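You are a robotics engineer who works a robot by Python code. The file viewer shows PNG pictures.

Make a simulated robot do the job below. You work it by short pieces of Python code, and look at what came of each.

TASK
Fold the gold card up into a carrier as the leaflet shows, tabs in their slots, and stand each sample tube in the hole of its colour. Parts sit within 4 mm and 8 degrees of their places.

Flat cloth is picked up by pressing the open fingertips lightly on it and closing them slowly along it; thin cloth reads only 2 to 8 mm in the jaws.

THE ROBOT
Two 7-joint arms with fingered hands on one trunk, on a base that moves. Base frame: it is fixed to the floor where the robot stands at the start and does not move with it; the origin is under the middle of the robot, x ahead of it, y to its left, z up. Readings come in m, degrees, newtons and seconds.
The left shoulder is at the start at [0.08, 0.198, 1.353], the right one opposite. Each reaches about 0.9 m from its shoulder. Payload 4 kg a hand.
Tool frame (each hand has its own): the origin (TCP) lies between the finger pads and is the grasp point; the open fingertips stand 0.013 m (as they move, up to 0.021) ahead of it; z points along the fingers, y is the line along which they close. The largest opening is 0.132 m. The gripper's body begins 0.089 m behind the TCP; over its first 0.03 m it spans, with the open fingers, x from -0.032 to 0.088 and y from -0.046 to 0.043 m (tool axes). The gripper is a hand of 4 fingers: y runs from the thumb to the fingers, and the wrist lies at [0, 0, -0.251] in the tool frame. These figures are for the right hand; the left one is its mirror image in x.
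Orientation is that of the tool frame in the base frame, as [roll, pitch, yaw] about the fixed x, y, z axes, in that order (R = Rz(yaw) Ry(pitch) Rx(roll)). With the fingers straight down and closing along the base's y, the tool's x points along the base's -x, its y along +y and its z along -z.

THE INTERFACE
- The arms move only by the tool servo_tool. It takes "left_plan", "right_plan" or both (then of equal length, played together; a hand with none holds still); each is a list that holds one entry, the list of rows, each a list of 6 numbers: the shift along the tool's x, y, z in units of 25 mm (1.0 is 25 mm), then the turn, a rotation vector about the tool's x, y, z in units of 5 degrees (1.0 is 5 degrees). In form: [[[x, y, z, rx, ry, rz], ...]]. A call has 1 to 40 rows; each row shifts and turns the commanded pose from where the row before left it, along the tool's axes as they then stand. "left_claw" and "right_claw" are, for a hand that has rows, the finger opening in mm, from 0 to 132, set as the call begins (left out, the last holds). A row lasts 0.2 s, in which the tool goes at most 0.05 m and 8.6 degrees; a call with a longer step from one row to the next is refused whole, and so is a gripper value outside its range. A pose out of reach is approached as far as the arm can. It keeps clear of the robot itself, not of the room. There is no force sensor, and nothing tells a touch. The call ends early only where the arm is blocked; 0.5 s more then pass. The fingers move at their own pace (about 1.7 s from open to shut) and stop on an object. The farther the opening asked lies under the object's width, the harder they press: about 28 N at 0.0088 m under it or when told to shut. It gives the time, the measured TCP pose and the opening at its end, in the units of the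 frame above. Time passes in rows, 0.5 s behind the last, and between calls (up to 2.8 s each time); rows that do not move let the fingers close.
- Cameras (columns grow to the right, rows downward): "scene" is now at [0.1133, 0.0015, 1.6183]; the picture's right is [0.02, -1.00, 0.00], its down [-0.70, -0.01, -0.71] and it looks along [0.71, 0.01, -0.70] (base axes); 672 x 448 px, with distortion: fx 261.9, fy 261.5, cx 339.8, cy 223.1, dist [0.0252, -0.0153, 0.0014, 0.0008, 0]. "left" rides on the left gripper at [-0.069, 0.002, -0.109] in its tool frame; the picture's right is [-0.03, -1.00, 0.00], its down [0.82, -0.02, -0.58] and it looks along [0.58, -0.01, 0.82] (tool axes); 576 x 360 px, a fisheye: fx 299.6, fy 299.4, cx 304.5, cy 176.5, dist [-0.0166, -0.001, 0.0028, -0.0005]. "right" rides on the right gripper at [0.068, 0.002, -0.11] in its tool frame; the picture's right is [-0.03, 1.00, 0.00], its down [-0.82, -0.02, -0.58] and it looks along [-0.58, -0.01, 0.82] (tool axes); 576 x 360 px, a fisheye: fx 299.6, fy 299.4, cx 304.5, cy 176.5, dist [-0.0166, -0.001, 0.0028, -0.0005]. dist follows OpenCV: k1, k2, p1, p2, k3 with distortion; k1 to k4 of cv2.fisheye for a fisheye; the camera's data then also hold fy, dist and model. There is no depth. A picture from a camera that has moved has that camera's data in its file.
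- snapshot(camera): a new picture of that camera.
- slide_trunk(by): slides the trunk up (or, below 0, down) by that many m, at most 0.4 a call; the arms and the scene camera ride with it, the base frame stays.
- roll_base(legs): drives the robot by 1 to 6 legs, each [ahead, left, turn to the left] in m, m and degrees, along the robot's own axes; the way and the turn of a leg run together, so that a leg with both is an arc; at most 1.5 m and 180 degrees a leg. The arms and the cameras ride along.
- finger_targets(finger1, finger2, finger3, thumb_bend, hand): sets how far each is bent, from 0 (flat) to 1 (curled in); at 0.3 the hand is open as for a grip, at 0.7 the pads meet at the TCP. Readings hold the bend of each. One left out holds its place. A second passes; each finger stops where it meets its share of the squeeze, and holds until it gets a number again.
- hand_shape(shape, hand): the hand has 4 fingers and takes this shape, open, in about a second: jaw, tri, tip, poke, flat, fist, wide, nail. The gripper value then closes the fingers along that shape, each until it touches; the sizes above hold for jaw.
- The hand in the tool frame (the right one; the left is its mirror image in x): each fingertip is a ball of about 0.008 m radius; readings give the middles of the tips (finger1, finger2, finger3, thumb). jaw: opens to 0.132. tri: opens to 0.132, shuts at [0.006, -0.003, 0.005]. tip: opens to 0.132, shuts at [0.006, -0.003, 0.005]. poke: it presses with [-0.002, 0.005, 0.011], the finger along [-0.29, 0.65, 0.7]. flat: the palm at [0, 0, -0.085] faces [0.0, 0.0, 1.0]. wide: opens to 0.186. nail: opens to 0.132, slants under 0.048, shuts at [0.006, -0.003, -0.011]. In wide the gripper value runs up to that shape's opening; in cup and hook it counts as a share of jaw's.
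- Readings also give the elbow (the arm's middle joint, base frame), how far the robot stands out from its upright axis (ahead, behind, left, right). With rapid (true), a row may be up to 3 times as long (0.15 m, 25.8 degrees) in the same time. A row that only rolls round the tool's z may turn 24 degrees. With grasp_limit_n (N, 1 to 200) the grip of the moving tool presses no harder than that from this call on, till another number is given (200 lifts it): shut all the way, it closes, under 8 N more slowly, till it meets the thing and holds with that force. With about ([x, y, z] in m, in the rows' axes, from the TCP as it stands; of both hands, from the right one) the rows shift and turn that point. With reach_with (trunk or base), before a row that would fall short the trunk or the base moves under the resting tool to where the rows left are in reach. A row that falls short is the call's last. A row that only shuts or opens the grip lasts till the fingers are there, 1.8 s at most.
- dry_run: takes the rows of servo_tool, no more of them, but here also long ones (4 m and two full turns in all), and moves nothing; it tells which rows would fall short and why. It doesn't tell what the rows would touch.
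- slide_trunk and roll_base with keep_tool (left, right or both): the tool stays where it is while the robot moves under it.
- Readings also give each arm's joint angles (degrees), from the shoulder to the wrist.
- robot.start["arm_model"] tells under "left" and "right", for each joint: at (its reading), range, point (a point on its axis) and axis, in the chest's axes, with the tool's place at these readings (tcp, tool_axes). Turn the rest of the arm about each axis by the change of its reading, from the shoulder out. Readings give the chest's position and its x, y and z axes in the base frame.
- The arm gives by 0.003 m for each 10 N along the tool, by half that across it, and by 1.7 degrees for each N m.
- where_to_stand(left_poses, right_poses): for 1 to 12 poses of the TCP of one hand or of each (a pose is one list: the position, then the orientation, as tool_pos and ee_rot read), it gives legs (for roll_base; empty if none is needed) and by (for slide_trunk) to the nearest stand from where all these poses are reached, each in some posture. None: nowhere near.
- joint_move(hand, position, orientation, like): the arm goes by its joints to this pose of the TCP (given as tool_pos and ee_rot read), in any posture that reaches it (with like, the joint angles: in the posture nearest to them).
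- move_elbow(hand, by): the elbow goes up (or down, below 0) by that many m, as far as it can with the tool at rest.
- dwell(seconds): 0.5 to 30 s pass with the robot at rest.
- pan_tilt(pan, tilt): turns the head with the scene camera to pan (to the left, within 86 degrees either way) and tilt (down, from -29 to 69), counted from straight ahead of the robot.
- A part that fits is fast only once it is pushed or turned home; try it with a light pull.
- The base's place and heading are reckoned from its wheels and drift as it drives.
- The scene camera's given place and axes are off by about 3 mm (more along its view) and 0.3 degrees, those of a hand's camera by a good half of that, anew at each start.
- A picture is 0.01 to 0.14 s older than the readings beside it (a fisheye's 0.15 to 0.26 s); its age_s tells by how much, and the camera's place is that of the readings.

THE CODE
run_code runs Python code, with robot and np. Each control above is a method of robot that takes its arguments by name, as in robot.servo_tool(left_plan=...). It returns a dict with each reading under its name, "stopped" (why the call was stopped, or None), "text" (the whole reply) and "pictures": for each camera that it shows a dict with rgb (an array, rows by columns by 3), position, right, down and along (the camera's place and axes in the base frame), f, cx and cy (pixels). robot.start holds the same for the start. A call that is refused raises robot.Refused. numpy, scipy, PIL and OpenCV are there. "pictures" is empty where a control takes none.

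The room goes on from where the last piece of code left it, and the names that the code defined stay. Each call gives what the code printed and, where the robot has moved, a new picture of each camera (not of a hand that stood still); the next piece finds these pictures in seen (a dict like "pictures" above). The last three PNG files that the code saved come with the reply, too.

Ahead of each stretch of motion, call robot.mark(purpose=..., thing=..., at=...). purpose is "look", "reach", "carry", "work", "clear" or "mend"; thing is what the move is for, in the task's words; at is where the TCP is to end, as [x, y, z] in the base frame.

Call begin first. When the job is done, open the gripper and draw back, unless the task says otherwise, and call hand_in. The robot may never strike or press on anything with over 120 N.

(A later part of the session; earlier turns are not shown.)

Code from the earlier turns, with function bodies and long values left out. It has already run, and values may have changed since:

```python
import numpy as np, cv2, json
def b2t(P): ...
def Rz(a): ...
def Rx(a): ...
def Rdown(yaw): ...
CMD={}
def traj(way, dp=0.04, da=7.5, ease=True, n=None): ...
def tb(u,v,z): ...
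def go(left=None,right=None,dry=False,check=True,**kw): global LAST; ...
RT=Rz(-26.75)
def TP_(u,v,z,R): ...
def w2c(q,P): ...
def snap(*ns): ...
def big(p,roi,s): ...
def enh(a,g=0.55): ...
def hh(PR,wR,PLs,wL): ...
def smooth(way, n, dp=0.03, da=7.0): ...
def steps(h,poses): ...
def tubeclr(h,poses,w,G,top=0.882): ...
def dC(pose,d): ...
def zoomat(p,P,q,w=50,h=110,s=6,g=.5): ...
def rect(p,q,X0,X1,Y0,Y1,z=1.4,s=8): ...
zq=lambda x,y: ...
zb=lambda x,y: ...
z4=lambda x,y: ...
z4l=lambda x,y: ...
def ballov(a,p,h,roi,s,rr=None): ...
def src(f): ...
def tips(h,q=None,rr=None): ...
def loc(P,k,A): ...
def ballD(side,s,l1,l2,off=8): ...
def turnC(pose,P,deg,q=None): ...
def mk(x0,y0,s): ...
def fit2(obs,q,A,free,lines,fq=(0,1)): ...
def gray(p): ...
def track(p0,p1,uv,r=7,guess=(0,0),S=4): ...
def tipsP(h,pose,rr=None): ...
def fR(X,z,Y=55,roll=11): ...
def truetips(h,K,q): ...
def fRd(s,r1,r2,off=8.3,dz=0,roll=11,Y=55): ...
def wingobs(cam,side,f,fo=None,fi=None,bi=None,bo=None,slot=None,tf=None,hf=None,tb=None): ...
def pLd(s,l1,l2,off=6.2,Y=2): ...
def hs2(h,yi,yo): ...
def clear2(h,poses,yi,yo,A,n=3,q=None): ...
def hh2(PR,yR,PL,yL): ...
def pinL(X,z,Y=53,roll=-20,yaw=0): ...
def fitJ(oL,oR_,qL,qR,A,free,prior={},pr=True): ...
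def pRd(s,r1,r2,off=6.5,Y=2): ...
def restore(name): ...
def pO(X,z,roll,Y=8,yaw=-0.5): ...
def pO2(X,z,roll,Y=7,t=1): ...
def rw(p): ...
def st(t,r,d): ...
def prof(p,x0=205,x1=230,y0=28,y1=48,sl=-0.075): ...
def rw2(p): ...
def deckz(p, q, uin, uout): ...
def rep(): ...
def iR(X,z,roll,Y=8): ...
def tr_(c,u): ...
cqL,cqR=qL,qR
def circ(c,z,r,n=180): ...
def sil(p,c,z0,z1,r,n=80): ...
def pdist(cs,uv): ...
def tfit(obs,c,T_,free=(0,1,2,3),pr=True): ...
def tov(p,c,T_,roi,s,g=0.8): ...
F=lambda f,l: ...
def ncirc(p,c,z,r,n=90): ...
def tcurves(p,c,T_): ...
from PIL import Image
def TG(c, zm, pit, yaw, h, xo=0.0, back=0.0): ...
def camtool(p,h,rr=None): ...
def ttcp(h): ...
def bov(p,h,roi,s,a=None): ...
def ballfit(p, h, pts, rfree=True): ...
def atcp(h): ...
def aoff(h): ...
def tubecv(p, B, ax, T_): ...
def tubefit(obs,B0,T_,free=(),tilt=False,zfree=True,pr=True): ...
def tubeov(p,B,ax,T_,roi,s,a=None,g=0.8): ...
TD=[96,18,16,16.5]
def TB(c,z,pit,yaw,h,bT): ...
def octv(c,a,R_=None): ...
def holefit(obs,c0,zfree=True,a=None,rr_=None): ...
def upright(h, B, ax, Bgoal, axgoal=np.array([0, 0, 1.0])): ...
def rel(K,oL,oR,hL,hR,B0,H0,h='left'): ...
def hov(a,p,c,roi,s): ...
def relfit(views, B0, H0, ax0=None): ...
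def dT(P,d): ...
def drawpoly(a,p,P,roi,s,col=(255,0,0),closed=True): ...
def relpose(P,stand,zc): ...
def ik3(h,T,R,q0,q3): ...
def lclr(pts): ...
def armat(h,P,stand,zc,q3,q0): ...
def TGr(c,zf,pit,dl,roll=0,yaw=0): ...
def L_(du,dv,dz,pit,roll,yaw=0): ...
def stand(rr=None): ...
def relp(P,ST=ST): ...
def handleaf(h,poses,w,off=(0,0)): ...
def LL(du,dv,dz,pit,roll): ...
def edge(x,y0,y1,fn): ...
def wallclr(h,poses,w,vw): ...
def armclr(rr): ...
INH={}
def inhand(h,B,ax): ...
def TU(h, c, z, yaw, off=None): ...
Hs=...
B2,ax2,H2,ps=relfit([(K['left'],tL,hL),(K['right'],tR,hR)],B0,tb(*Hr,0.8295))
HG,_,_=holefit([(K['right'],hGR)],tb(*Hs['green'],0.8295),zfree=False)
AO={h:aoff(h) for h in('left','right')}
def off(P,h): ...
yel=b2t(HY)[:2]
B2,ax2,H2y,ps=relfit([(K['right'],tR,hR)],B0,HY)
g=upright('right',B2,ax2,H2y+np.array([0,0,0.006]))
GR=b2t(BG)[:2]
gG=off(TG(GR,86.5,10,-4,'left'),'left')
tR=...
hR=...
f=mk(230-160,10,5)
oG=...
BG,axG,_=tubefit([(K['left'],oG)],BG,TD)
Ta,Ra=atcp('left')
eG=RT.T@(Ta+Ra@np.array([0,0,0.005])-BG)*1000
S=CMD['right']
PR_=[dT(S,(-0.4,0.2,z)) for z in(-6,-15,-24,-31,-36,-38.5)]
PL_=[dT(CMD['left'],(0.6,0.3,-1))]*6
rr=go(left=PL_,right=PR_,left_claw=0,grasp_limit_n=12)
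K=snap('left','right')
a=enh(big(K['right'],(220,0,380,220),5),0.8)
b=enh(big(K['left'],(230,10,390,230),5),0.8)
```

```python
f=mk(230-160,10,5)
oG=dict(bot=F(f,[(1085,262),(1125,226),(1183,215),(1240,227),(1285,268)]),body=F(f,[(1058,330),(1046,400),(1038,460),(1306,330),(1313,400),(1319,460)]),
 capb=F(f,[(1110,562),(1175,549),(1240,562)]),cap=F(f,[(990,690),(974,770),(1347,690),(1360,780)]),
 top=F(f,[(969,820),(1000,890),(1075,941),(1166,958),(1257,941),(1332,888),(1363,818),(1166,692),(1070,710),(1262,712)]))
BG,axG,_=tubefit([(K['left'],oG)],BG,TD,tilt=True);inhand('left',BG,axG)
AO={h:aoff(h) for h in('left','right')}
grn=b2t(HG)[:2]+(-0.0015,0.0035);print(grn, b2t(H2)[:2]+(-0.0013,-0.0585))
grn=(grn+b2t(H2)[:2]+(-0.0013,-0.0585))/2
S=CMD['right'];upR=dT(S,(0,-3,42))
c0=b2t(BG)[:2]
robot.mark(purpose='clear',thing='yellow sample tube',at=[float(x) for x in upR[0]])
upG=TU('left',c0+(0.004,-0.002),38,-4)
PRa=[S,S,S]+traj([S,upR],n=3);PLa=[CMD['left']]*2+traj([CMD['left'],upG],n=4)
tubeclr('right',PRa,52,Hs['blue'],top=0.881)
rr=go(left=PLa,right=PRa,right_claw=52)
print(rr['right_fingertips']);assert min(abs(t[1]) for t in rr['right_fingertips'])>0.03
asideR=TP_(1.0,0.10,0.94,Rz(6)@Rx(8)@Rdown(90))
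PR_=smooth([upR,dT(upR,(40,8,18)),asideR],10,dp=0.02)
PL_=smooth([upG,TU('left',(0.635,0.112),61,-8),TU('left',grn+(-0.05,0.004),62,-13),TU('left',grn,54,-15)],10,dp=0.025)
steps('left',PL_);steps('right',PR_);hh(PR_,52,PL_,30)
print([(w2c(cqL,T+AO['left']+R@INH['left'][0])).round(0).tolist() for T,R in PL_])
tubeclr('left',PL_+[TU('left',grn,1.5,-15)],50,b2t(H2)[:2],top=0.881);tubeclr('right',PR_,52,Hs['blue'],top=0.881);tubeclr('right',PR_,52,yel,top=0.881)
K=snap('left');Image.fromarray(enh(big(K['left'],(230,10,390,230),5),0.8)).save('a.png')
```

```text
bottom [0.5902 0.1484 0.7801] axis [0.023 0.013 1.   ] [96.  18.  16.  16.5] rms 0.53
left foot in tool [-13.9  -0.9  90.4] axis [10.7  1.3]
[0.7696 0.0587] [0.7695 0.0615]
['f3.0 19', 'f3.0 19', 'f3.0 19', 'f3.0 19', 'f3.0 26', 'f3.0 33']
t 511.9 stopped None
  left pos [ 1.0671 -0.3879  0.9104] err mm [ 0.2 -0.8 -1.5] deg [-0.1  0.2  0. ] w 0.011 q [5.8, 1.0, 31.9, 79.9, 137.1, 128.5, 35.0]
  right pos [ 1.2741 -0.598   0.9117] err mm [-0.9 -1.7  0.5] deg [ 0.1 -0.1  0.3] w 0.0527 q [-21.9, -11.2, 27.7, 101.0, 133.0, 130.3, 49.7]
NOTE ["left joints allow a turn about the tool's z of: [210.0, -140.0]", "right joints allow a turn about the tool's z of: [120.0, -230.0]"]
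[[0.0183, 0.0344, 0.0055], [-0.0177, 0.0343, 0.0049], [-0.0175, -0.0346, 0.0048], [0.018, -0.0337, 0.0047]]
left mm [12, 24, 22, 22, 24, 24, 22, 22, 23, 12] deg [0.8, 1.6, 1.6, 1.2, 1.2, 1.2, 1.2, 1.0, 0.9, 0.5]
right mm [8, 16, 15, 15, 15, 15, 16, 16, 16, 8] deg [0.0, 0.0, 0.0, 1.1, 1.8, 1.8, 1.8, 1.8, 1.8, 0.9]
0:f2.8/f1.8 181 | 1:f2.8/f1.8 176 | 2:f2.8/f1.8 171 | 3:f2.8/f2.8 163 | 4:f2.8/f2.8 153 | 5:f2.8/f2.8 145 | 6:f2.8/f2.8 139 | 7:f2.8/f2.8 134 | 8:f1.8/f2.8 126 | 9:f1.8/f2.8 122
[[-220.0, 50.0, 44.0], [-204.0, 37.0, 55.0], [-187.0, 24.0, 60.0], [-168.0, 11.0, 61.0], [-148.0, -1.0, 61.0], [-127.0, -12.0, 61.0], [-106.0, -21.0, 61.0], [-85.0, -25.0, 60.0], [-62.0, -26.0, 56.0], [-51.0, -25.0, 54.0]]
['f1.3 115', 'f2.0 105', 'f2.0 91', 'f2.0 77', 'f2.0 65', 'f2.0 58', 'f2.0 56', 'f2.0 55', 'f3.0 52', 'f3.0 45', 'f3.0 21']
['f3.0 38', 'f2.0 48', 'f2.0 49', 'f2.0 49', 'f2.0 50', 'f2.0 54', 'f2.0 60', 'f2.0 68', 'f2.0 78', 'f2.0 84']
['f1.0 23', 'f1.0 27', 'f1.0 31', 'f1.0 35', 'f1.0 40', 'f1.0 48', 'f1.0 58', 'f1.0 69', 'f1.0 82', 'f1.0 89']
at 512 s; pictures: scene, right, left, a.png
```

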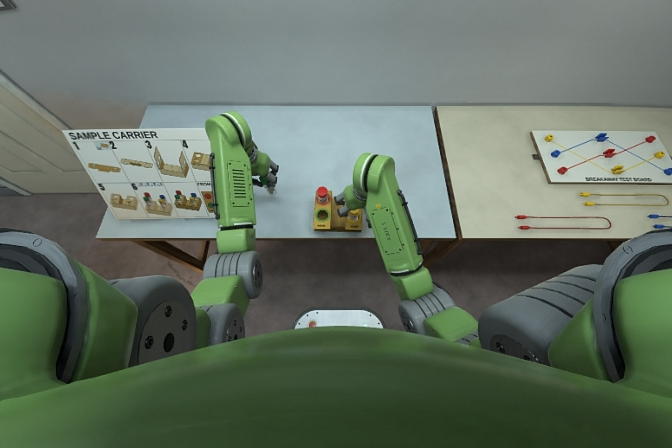

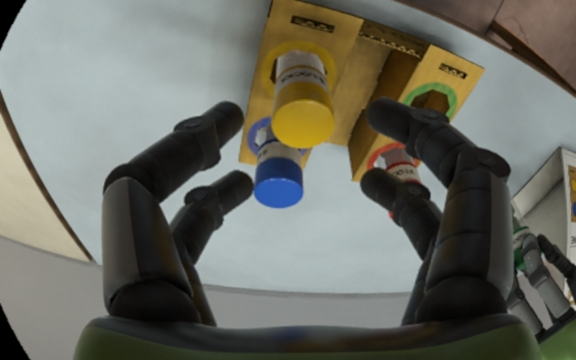

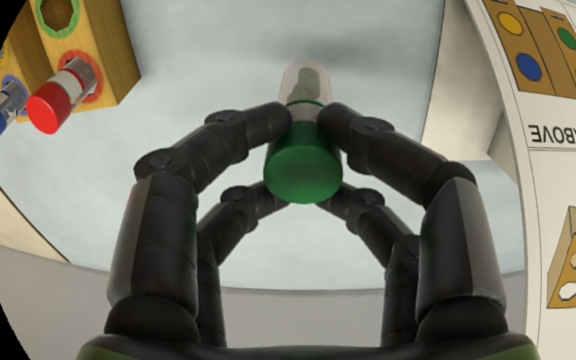

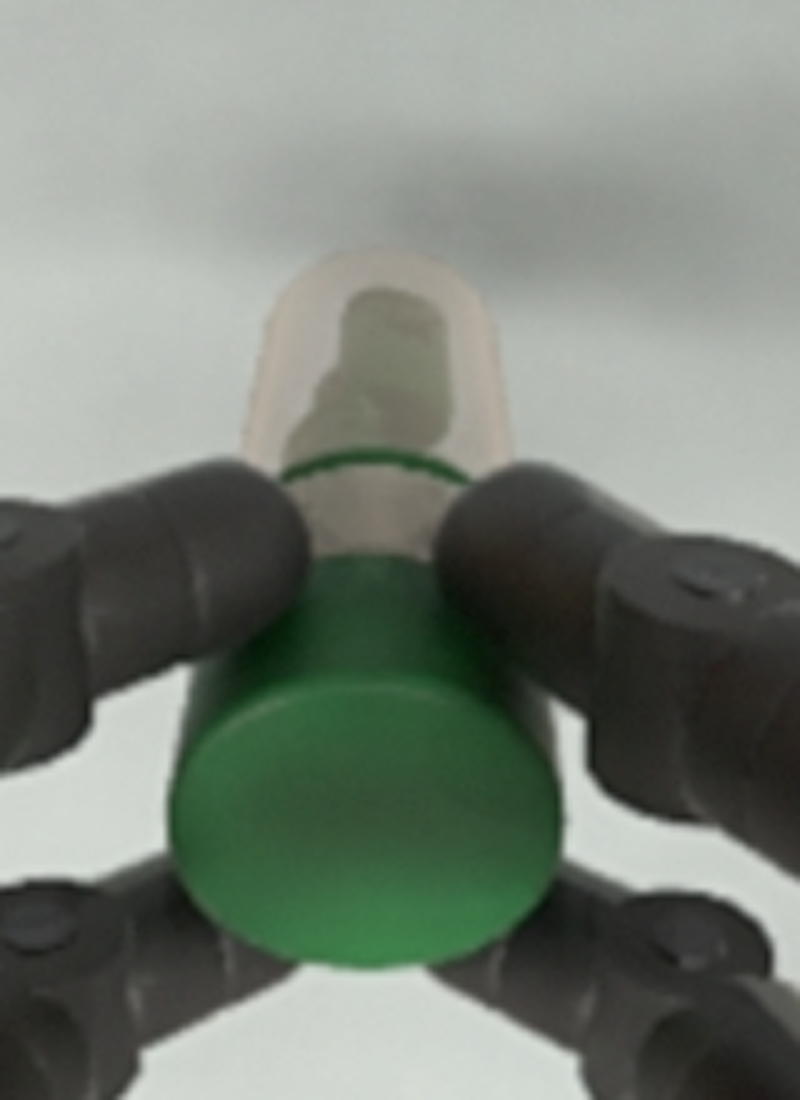

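```python
f=mk(230,10,5)
oG=dict(bot=F(f,[(282,295),(322,258),(380,246),(437,257),(480,295)]),body=F(f,[(258,350),(249,410),(241,460),(501,350),(508,410),(513,455)]),
 capb=F(f,[(325,560),(372,552),(420,558)]),cap=F(f,[(186,700),(171,780),(549,700),(561,785)]),
 top=F(f,[(167,825),(198,897),(275,951),(366,969),(458,951),(533,897),(565,822),(366,686),(270,704),(462,706)]))
Ta,Ra=atcp('left');BG,axG,_=tubefit([(K['left'],oG)],Ta+Ra@INH['left'][0],TD,tilt=True);inhand('left',BG,axG)
AO['left']=aoff('left')
PL_=smooth([CMD['left'],TU('left',(0.635,0.112),61,-8),TU('left',grn+(-0.05,0.004),62,-13),TU('left',grn,54,-15)],10,dp=0.025)
steps('left',PL_)
robot.mark(purpose='carry',thing='green sample tube to the green hole',at=[float(x) for x in TU('left',grn,1.5,-15)[0]])
rr=go(left=PL_,right=PR_)
print(rr['left_fingertips'])
K=snap()
Image.fromarray(enh(big(K['left'],(200,0,420,220),5),0.8)).save('a.png')
Image.fromarray(enh(big(K['right'],(376,0,576,180),6),0.8)).save('b.png')
```

```text
bottom [0.5923 0.1503 0.8228] axis [-0.005 -0.05   0.999] [96.  18.  16.  16.5] rms 0.51
left foot in tool [-9.8 -0.5 90. ] axis [7.7 1.1]
left mm [12, 24, 22, 23, 24, 24, 22, 22, 23, 12] deg [1.0, 2.0, 2.0, 1.2, 1.2, 1.2, 1.2, 1.0, 0.9, 0.5]
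t 514.5 stopped None
  left pos [ 1.1861 -0.5443  0.9244] err mm [-0.7 -1.2 -0.9] deg [0.1 0.1 0.2] w 0.0109 q [-20.7, -10.0, 37.8, 89.5, 125.5, 141.2, 41.1]
  right pos [ 1.4083 -0.6071  0.9401] err mm [-1.2  0.6  0.1] deg [ 0.1 -0.   0.2] w 0.0527 q [-3.2, -5.7, 36.9, 88.4, 122.4, 145.2, 29.2]
NOTE ["left joints allow a turn about the tool's z of: [230.0, -140.0]", "right joints allow a turn about the tool's z of: [150.0, -220.0]"]
[[-0.0174, 0.0147, 0.0053], [0.0172, 0.0121, 0.0043], [0.0176, -0.01, 0.0041], [-0.0188, -0.0116, 0.0037]]
at 515 s; pictures: scene, right, left, a.png, b.png
```

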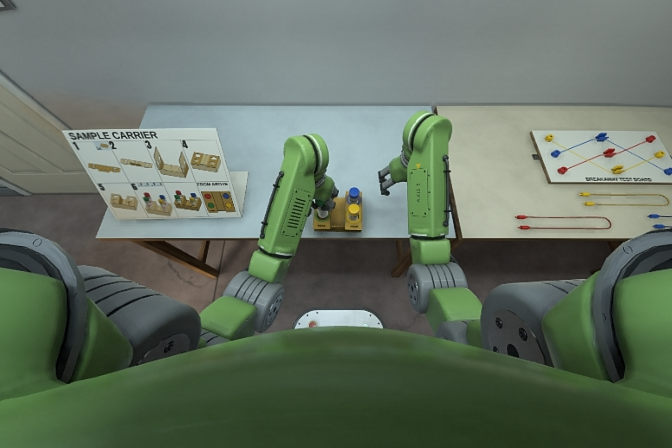

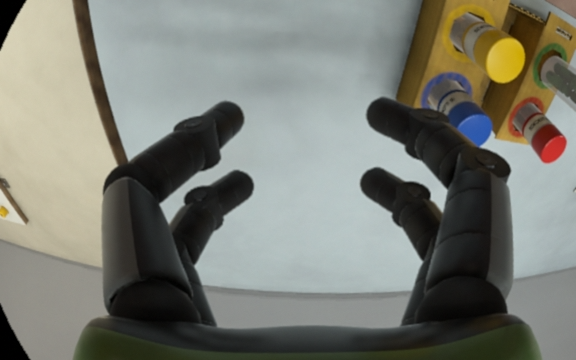

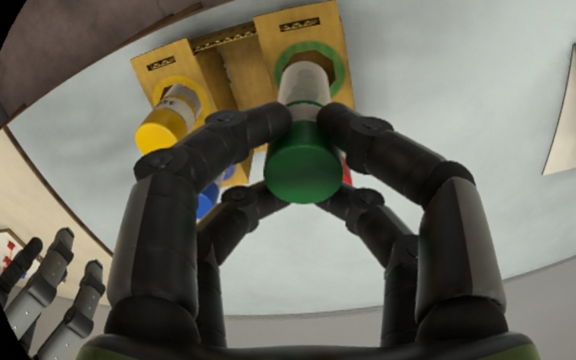

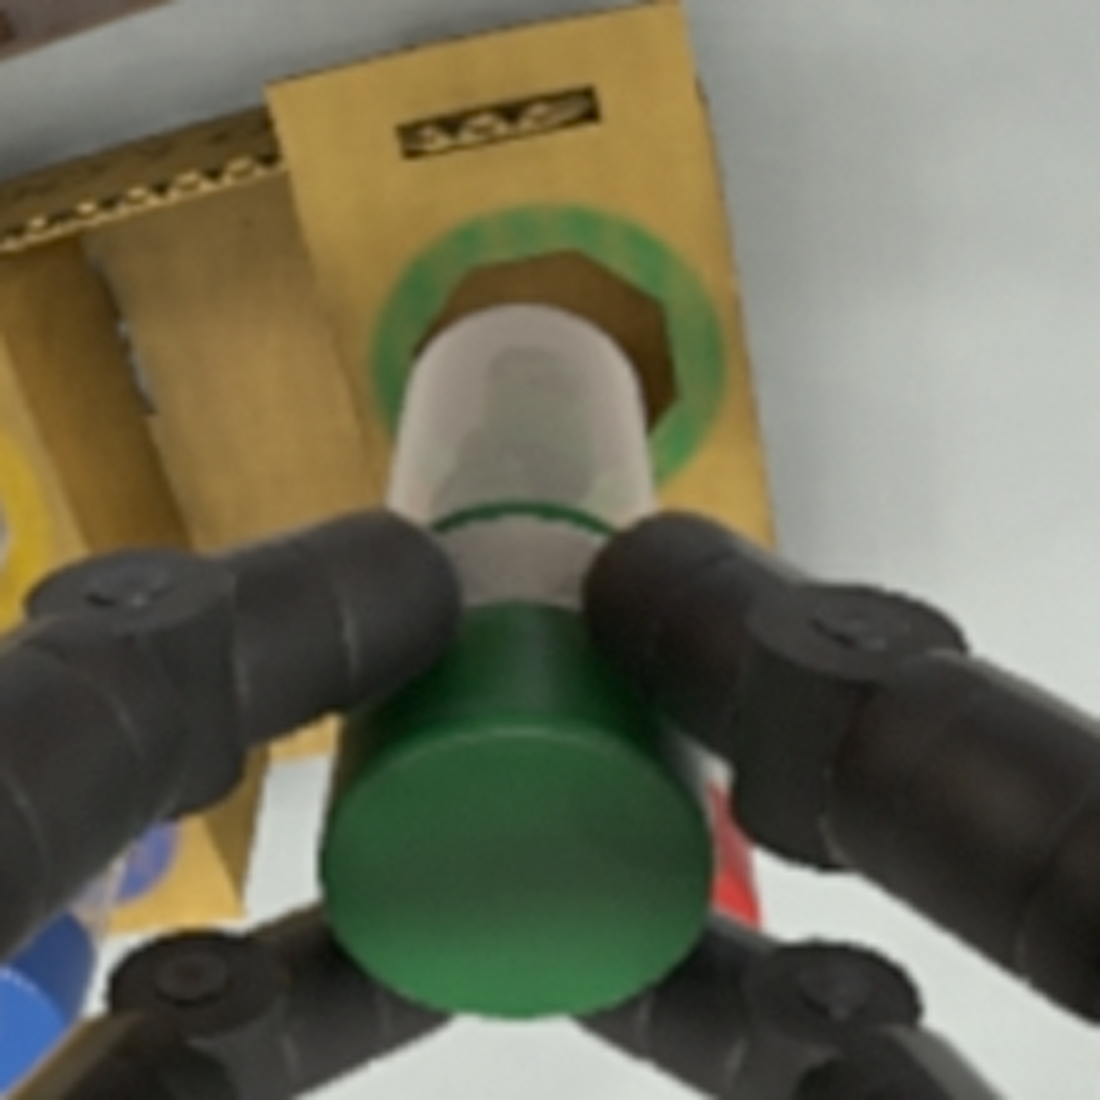

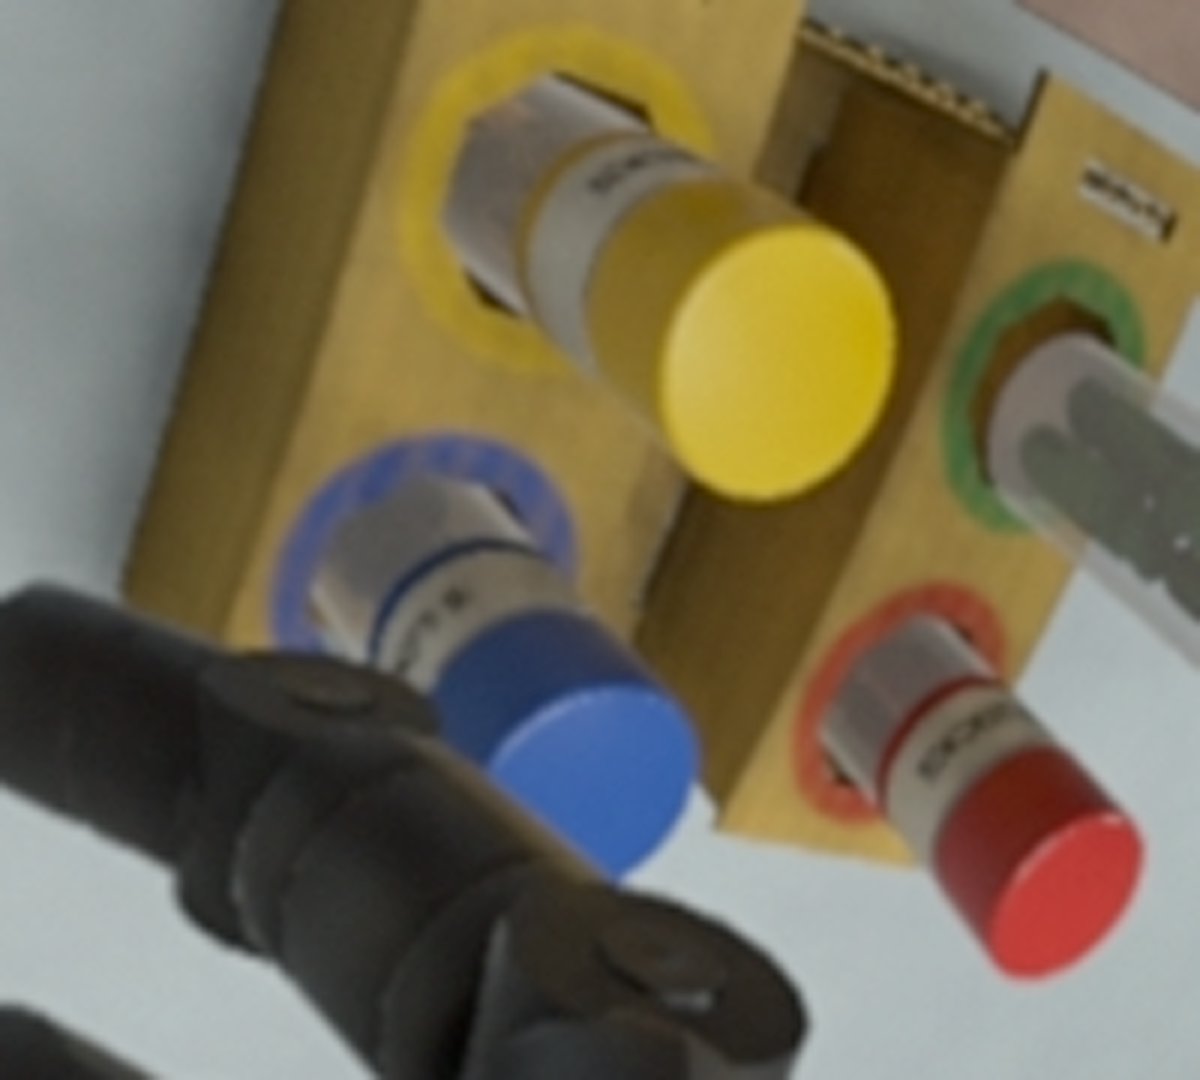

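```python
f=mk(200,0,5)
tL=dict(bot=F(f,[(428,350),(470,314),(528,302),(585,314),(628,354)]),body=F(f,[(405,410),(396,465),(388,510),(646,410),(652,465),(657,510)]),
 capb=F(f,[(475,608),(522,601),(570,608)]),cap=F(f,[(336,760),(322,830),(701,760),(713,835)]),
 top=F(f,[(317,875),(348,947),(425,1002),(516,1020),(608,1002),(684,947),(716,872),(518,733),(420,752),(612,755)]))
hL=dict(ring=F(f,[(370,370),(390,295),(455,230),(550,202),(645,225),(708,290),(726,360),(710,428),(665,482),(385,435)]),v=F(f,[(468,272),(572,249),(662,305),(679,398)]))
f=mk(376,0,6)
tR=dict(bot=F(f,[(1085,335),(1040,348),(1003,385),(988,435),(997,480)]),body=F(f,[(1130,358),(1190,402),(1060,545),(1130,610),(1190,662)]))
hR=dict(ring=F(f,[(940,430),(955,360),(1000,290),(1070,257),(1125,285),(1143,335),(955,495),(1000,533)]),v=F(f,[(1062,298),(1110,322),(1003,332),(972,412)]))
Ta,Ra=atcp('left');B0=Ta+Ra@INH['left'][0]
B2,ax2,H2g,ps=relfit([(K['left'],tL,hL),(K['right'],tR,hR)],B0,tb(*grn,0.8295))
relfit([(K['left'],tL,hL)],B2,H2g)
a=tubeov(ps[0],B2,ax2,TD,(245,15,365,135),7);b=tubeov(ps[1],B2,ax2,TD,(456,10,576,130),7)
Image.fromarray(np.hstack([hov(a,ps[0],H2g,(245,15,365,135),7),hov(b,ps[1],H2g,(456,10,576,130),7)])).save('a.png')
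```

```text
tube bottom - hole [3.4 1.8 7. ] axis [-0.011 -0.011  1.   ] hole [0.7691 0.0585 0.8279] cam shift [0.6 2.1 0.9] rms 0.44
tube bottom - hole [3.4 1.9 7. ] axis [-0.011 -0.011  1.   ] hole [0.7691 0.0585 0.8278] cam shift [] rms 0.49
at 515 s; pictures: a.png
```

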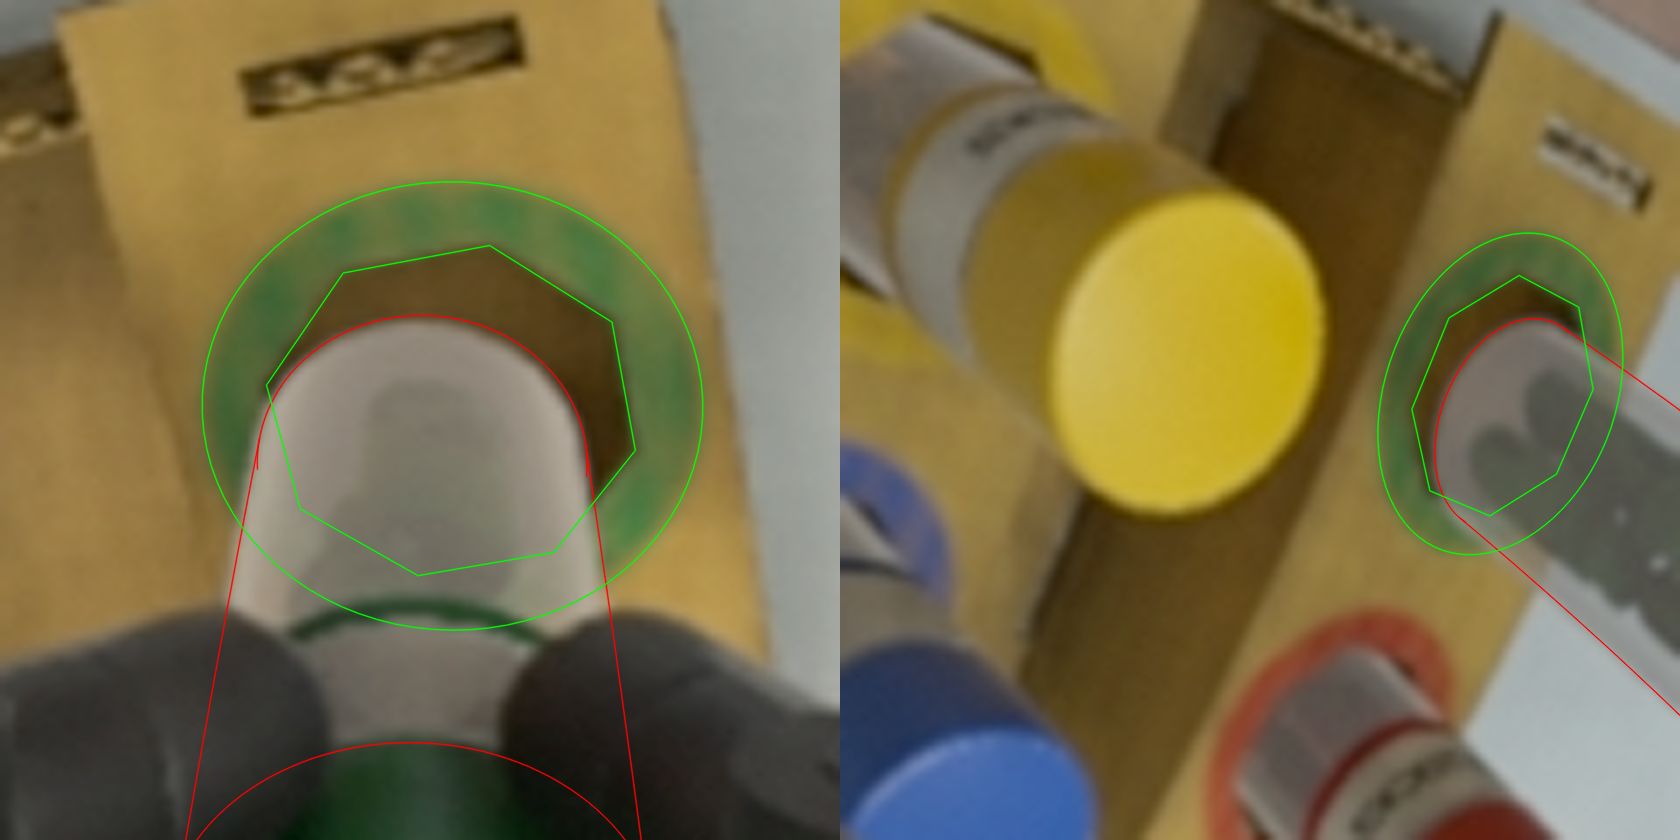

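```python
g=upright('left',B2,ax2,H2g+np.array([0,0,0.006]))
P=[dT(g,(0,0,z)) for z in(0,-1.5,-4,-6.5,-9,-12)]
steps('left',P)
rr=go(left=P)
print(rr['left_fingertips'])
K=snap('left','right')
a=enh(big(K['left'],(220,0,380,220),5),0.8);b=enh(big(K['right'],(456,0,576,157),7),0.8)
Image.fromarray(np.hstack([a[:1099],b])).save('a.png')
```

```text
left mm [3, 1, 3, 2, 3, 3] deg [0.9, 0.0, 0.0, 0.0, 0.0, 0.0]
t 516.1 stopped None
  left pos [ 1.186  -0.5435  0.9116] err mm [ 1.7 -0.7 -0.8] deg [-0.1 -0.1  0. ] w 0.0109 q [-20.6, -9.3, 35.7, 89.1, 126.9, 138.8, 42.5]
  right pos [ 1.4085 -0.6071  0.9394] err mm [-1.   0.6 -0.6] deg [ 0.1 -0.   0.2] w 0.0527 q [-3.2, -5.7, 36.8, 88.5, 122.5, 145.0, 29.4]
NOTE ["left joints allow a turn about the tool's z of: [230.0, -130.0]"]
[[-0.0174, 0.0147, 0.0053], [0.0172, 0.0121, 0.0043], [0.0176, -0.01, 0.0041], [-0.0188, -0.0116, 0.0037]]
at 516 s; pictures: scene, left, a.png
```

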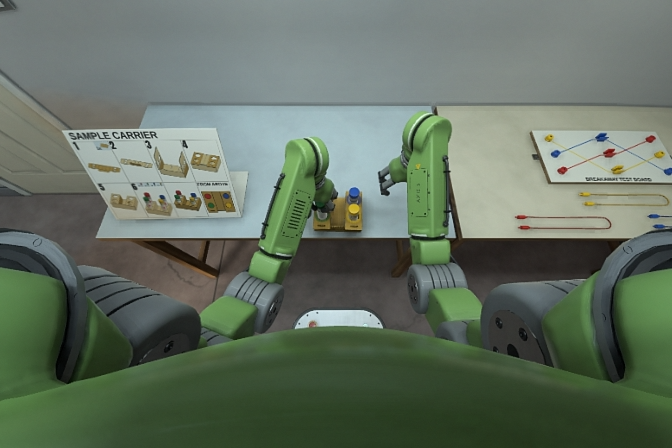

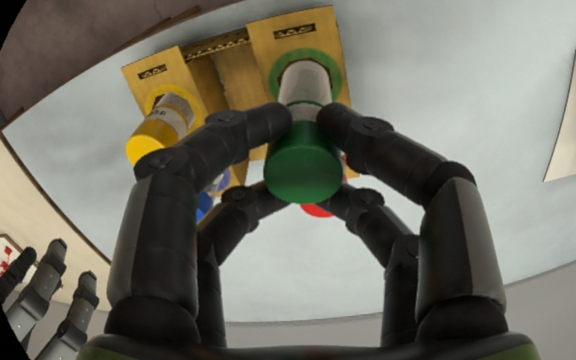

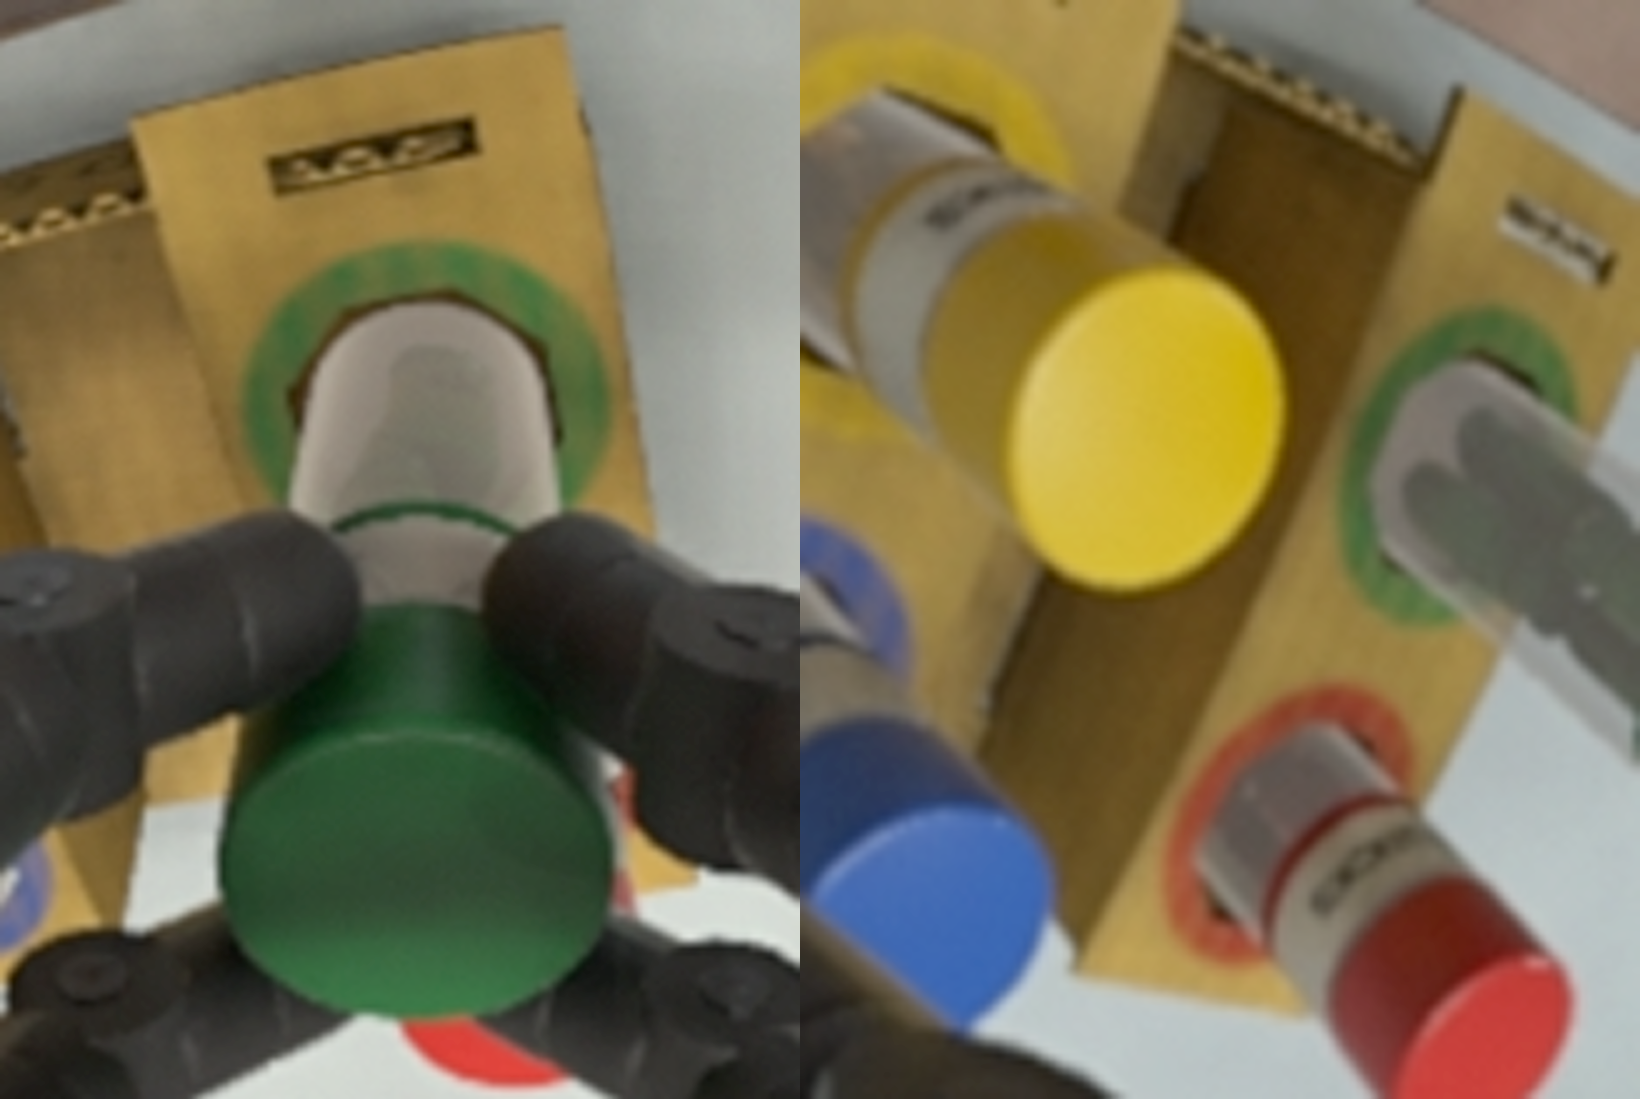

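```python
f=mk(220,0,5)
tL=dict(bot=F(f,[(328,350),(370,314),(428,301),(485,314),(528,354)]),body=F(f,[(305,410),(296,465),(288,510),(548,410),(554,465),(559,510)]),
 capb=F(f,[(375,608),(422,601),(470,608)]),cap=F(f,[(236,760),(222,830),(601,760),(613,835)]),
 top=F(f,[(217,875),(248,947),(325,1002),(416,1020),(508,1002),(584,947),(616,872),(418,733),(320,752),(512,755)]))
hL=dict(ring=F(f,[(242,415),(262,340),(330,270),(430,240),(530,263),(595,330),(612,405),(597,470),(565,512),(258,480)]),v=F(f,[(345,311),(453,287),(546,345),(563,442),(288,395)]))
f=mk(456-800/7,0,7)
tR=dict(body=F(f,[(1560,420),(1630,470),(1440,595),(1530,668),(1610,735)]))
hR=dict(ring=F(f,[(1337,510),(1355,425),(1410,345),(1485,306),(1552,338),(1575,395),(1355,585),(1410,626)]),v=F(f,[(1478,353),(1535,380),(1408,392),(1372,487)]))
B3,ax3,H3,ps=relfit([(K['left'],tL,hL),(K['right'],tR,hR)],H2g-np.array([0,0,0.006]),H2g)
a=tubeov(ps[0],B3,ax3,TD,(245,15,365,135),7);b=tubeov(ps[1],B3,ax3,TD,(456,10,576,130),7)
Image.fromarray(np.hstack([hov(a,ps[0],H3,(245,15,365,135),7),hov(b,ps[1],H3,(456,10,576,130),7)])).save('a.png')
```

```text
tube bottom - hole [ 0.2  0.5 -3.4] axis [-0.    -0.003  1.   ] hole [0.7682 0.0596 0.8263] cam shift [2.  2.4 2.6] rms 0.47
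at 516 s; pictures: a.png
```

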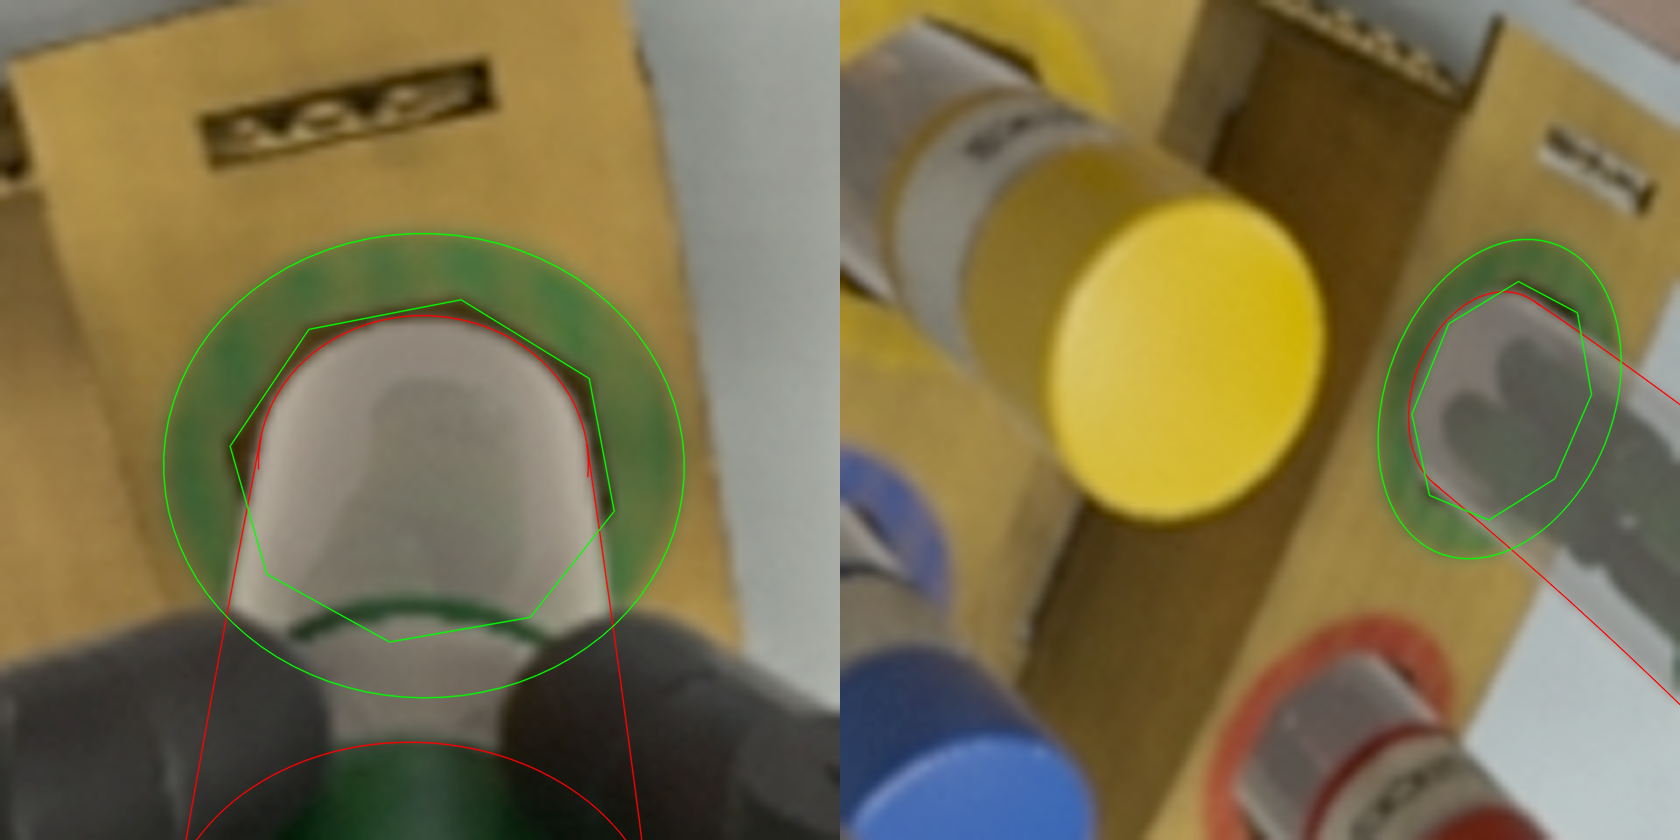

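```python
S=CMD['left']
P=[dT(S,(-0.1,-0.3,z)) for z in(-4,-11,-20,-29,-35,-38,-39.5)]
rr=go(left=P)
print(rr['left_fingertips'])
K=snap('left','right')
a=enh(big(K['left'],(220,0,380,220),5),0.8);b=enh(big(K['right'],(456,0,576,157),7),0.8)
Image.fromarray(np.hstack([a[:1099],b])).save('a.png')
Ta,Ra=atcp('left');print('foot',b2t(Ta+Ra@INH['left'][0]))
```

```text
t 518.0 stopped None
  left pos [ 1.1849 -0.5437  0.8721] err mm [ 0.9 -0.7 -0.8] deg [ 0.  -0.2  0.1] w 0.011 q [-20.5, -7.7, 28.8, 88.8, 133.9, 128.7, 49.5]
  right pos [ 1.4084 -0.6073  0.9394] err mm [-1.1  0.4 -0.6] deg [ 0.1 -0.   0.2] w 0.0527 q [-3.2, -5.7, 36.8, 88.5, 122.5, 145.0, 29.4]
NOTE ["left joints allow a turn about the tool's z of: [230.0, -120.0]"]
[[-0.0174, 0.0147, 0.0053], [0.0172, 0.0121, 0.0043], [0.0176, -0.01, 0.0041], [-0.019, -0.0105, 0.0039]]
foot [0.769  0.058  0.7832]
at 518 s; pictures: scene, left, a.png
```

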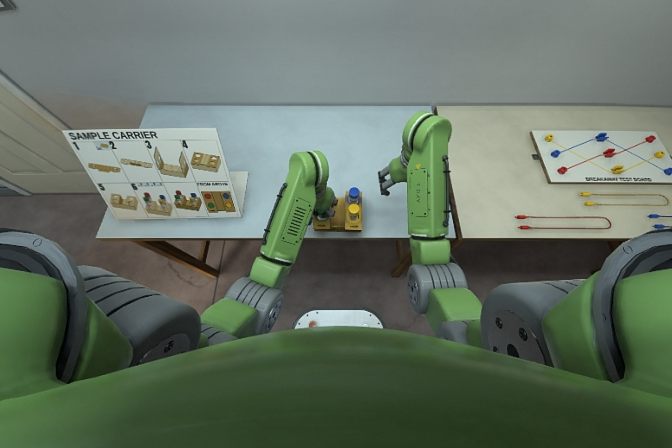

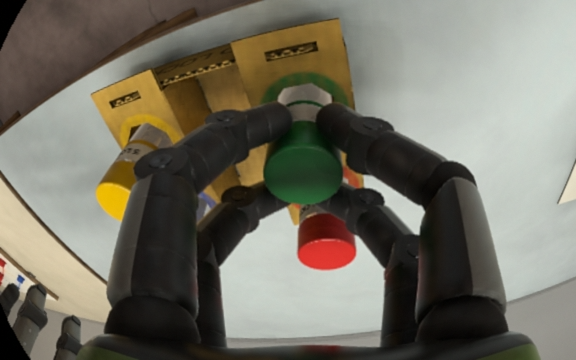

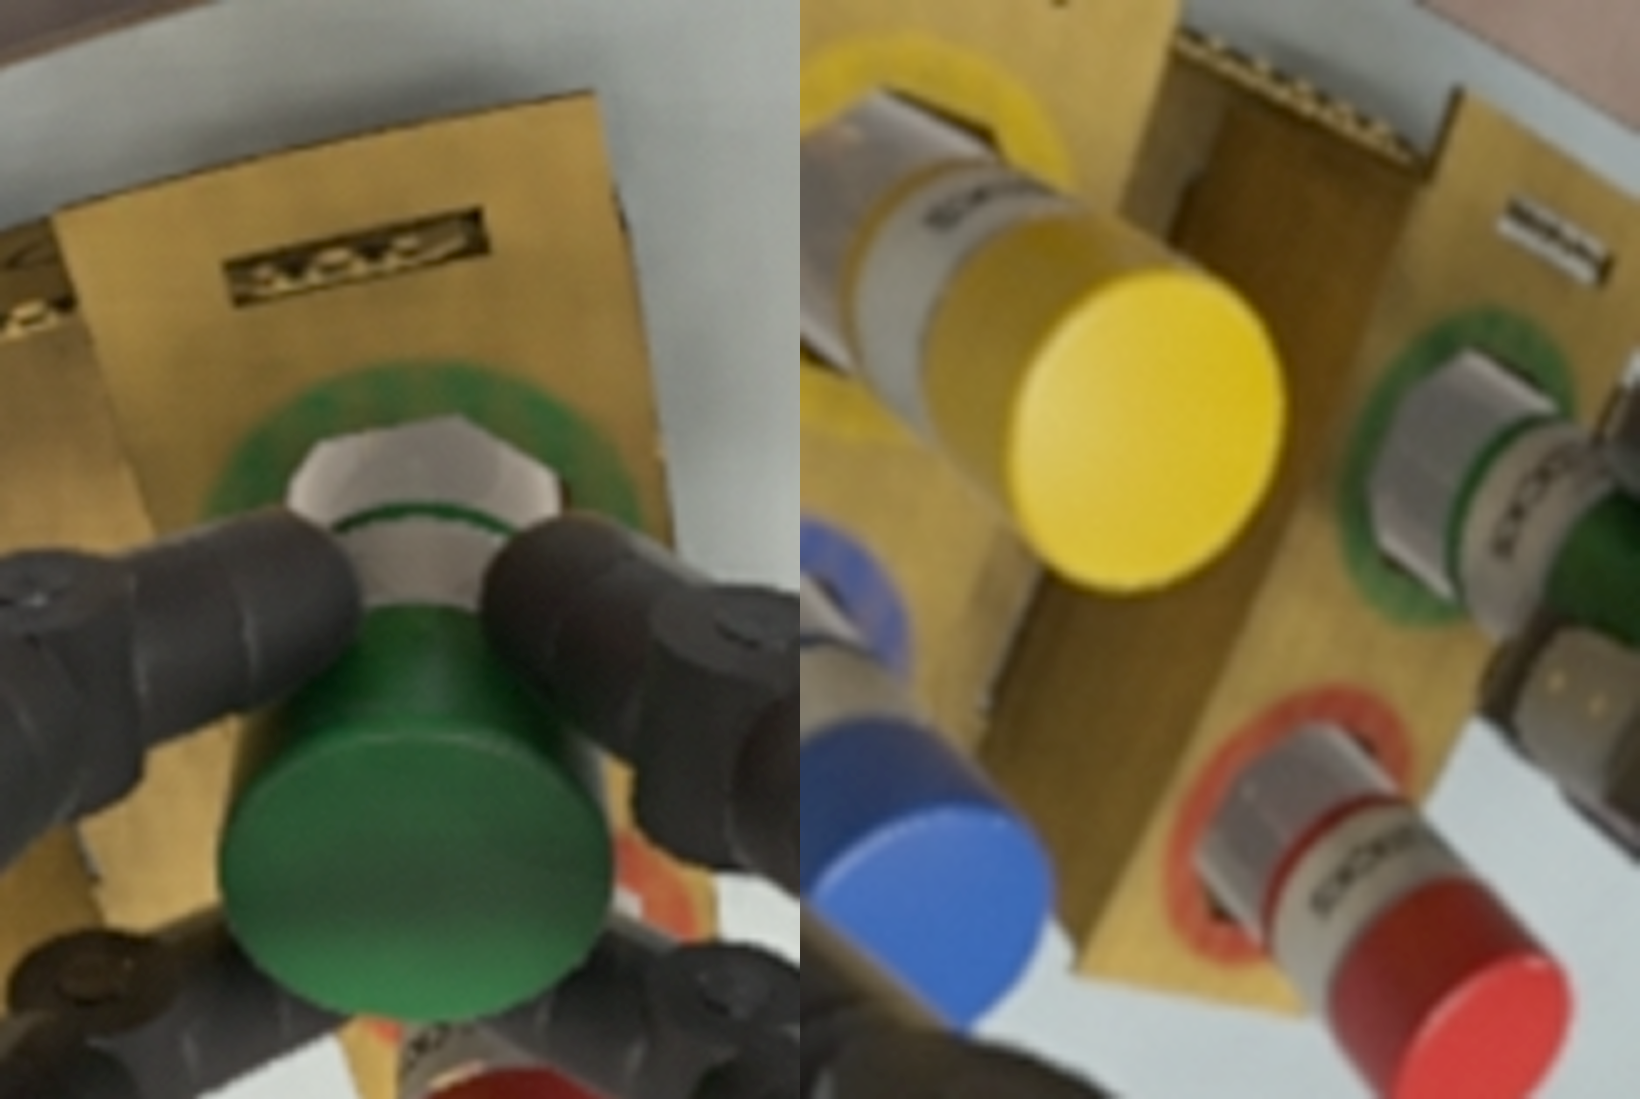

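```python
S=CMD['left'];upL=dT(S,(0,-3,45))
endL=TP_(0.69,0.045,0.99,Rz(-8)@Rx(4)@Rdown(-90));endR=TP_(0.985,0.05,0.995,Rz(6)@Rx(4)@Rdown(90))
PL_=[S,S,S]+smooth([S,upL,dT(upL,(-25,-3,40)),endL],10,dp=0.02)
PR_=[CMD['right']]*5+traj([CMD['right'],endR],n=8)
steps('left',PL_);hh(PR_,70,PL_,54)
for nm_,c in(('green',b2t(H2g)[:2]),('red',b2t(H2)[:2]),('yellow',yel)): tubeclr('left',[(T+AO['left'],R) for T,R in PL_],54,c,top=0.881)
handleaf('left',PL_[-2:],54)
robot.mark(purpose='clear',thing='green sample tube and the finished carrier',at=[float(x) for x in endL[0]])
rr=go(left=PL_,right=PR_,left_claw=54,right_claw=70)
print(rr['left_fingertips'])
K=snap()
Image.fromarray(big(K['scene'],(290,165,390,245),12)).save('s.png')
Image.fromarray(enh(big(K['left'],(60,0,330,190),5),0.8)).save('a.png')
Image.fromarray(enh(big(K['right'],(326,0,576,190),5),0.8)).save('b.png')
```

```text
left mm [0, 0, 0, 9, 18, 17, 17, 19, 17, 16, 17, 18, 9] deg [0.0, 0.0, 0.0, 0.0, 0.0, 0.0, 0.0, 0.0, 0.4, 2.1, 2.1, 2.1, 1.0]
0:f1.4/f2.8 123 | 1:f1.4/f2.8 123 | 2:f1.4/f2.8 123 | 3:f1.4/f2.8 120 | 4:f1.5/f2.8 118 | 5:f1.7/f2.8 116 | 6:f1.8/f2.8 117 | 7:f1.8/f2.8 125 | 8:f2.8/f2.8 134 | 9:f2.8/f2.8 143 | 10:f2.8/f2.8 154 | 11:f2.8/f2.8 167 | 12:f2.8/f2.8 175
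['f2.0 11', 'f2.0 11', 'f2.0 11', 'f2.0 11', 'f2.0 18', 'f1.0 29', 'f1.0 42', 'f1.0 55', 'f1.0 67', 'f1.0 78', 'f2.0 89', 'f2.0 98', 'f2.0 102']
['f3.0 25', 'f3.0 25', 'f3.0 25', 'f3.0 25', 'f3.0 30', 'f3.0 40', 'f3.0 55', 'f2.0 71', 'f2.0 81', 'f2.0 90', 'f2.0 100', 'f2.0 109', 'f2.0 115']
['f2.4 39', 'f2.4 39', 'f2.4 39', 'f2.3 41', 'f2.0 47', 'f2.0 55', 'f2.0 68', 'f2.0 86', 'f2.0 103', 'f2.0 119', 'f2.0 136', 'f2.0 154', 'f2.0 162']
['f3.4 184', 'f3.4 178']
t 521.7 stopped None
  left pos [ 1.1067 -0.5175  0.9889] err mm [-1.2 -0.2 -1.1] deg [-0.1 -0.  -0.2] w 0.0544 q [-9.4, -20.9, 58.0, 82.8, 112.9, 156.2, 24.0]
  right pos [ 1.3754 -0.6453  0.9949] err mm [ 1.8  0.3 -0.1] deg [ 0.1 -0.1  0. ] w 0.0698 q [-5.8, -19.1, 55.7, 84.9, 108.8, 160.7, 18.6]
NOTE ["left joints allow a turn about the tool's z of: [210.0, -150.0]", "right joints allow a turn about the tool's z of: [150.0, -210.0]"]
[[-0.0179, 0.0355, 0.0053], [0.0183, 0.0351, 0.005], [0.0178, -0.0351, 0.005], [-0.0186, -0.0355, 0.0044]]
at 522 s; pictures: scene, right, left, s.png, a.png, b.png
```

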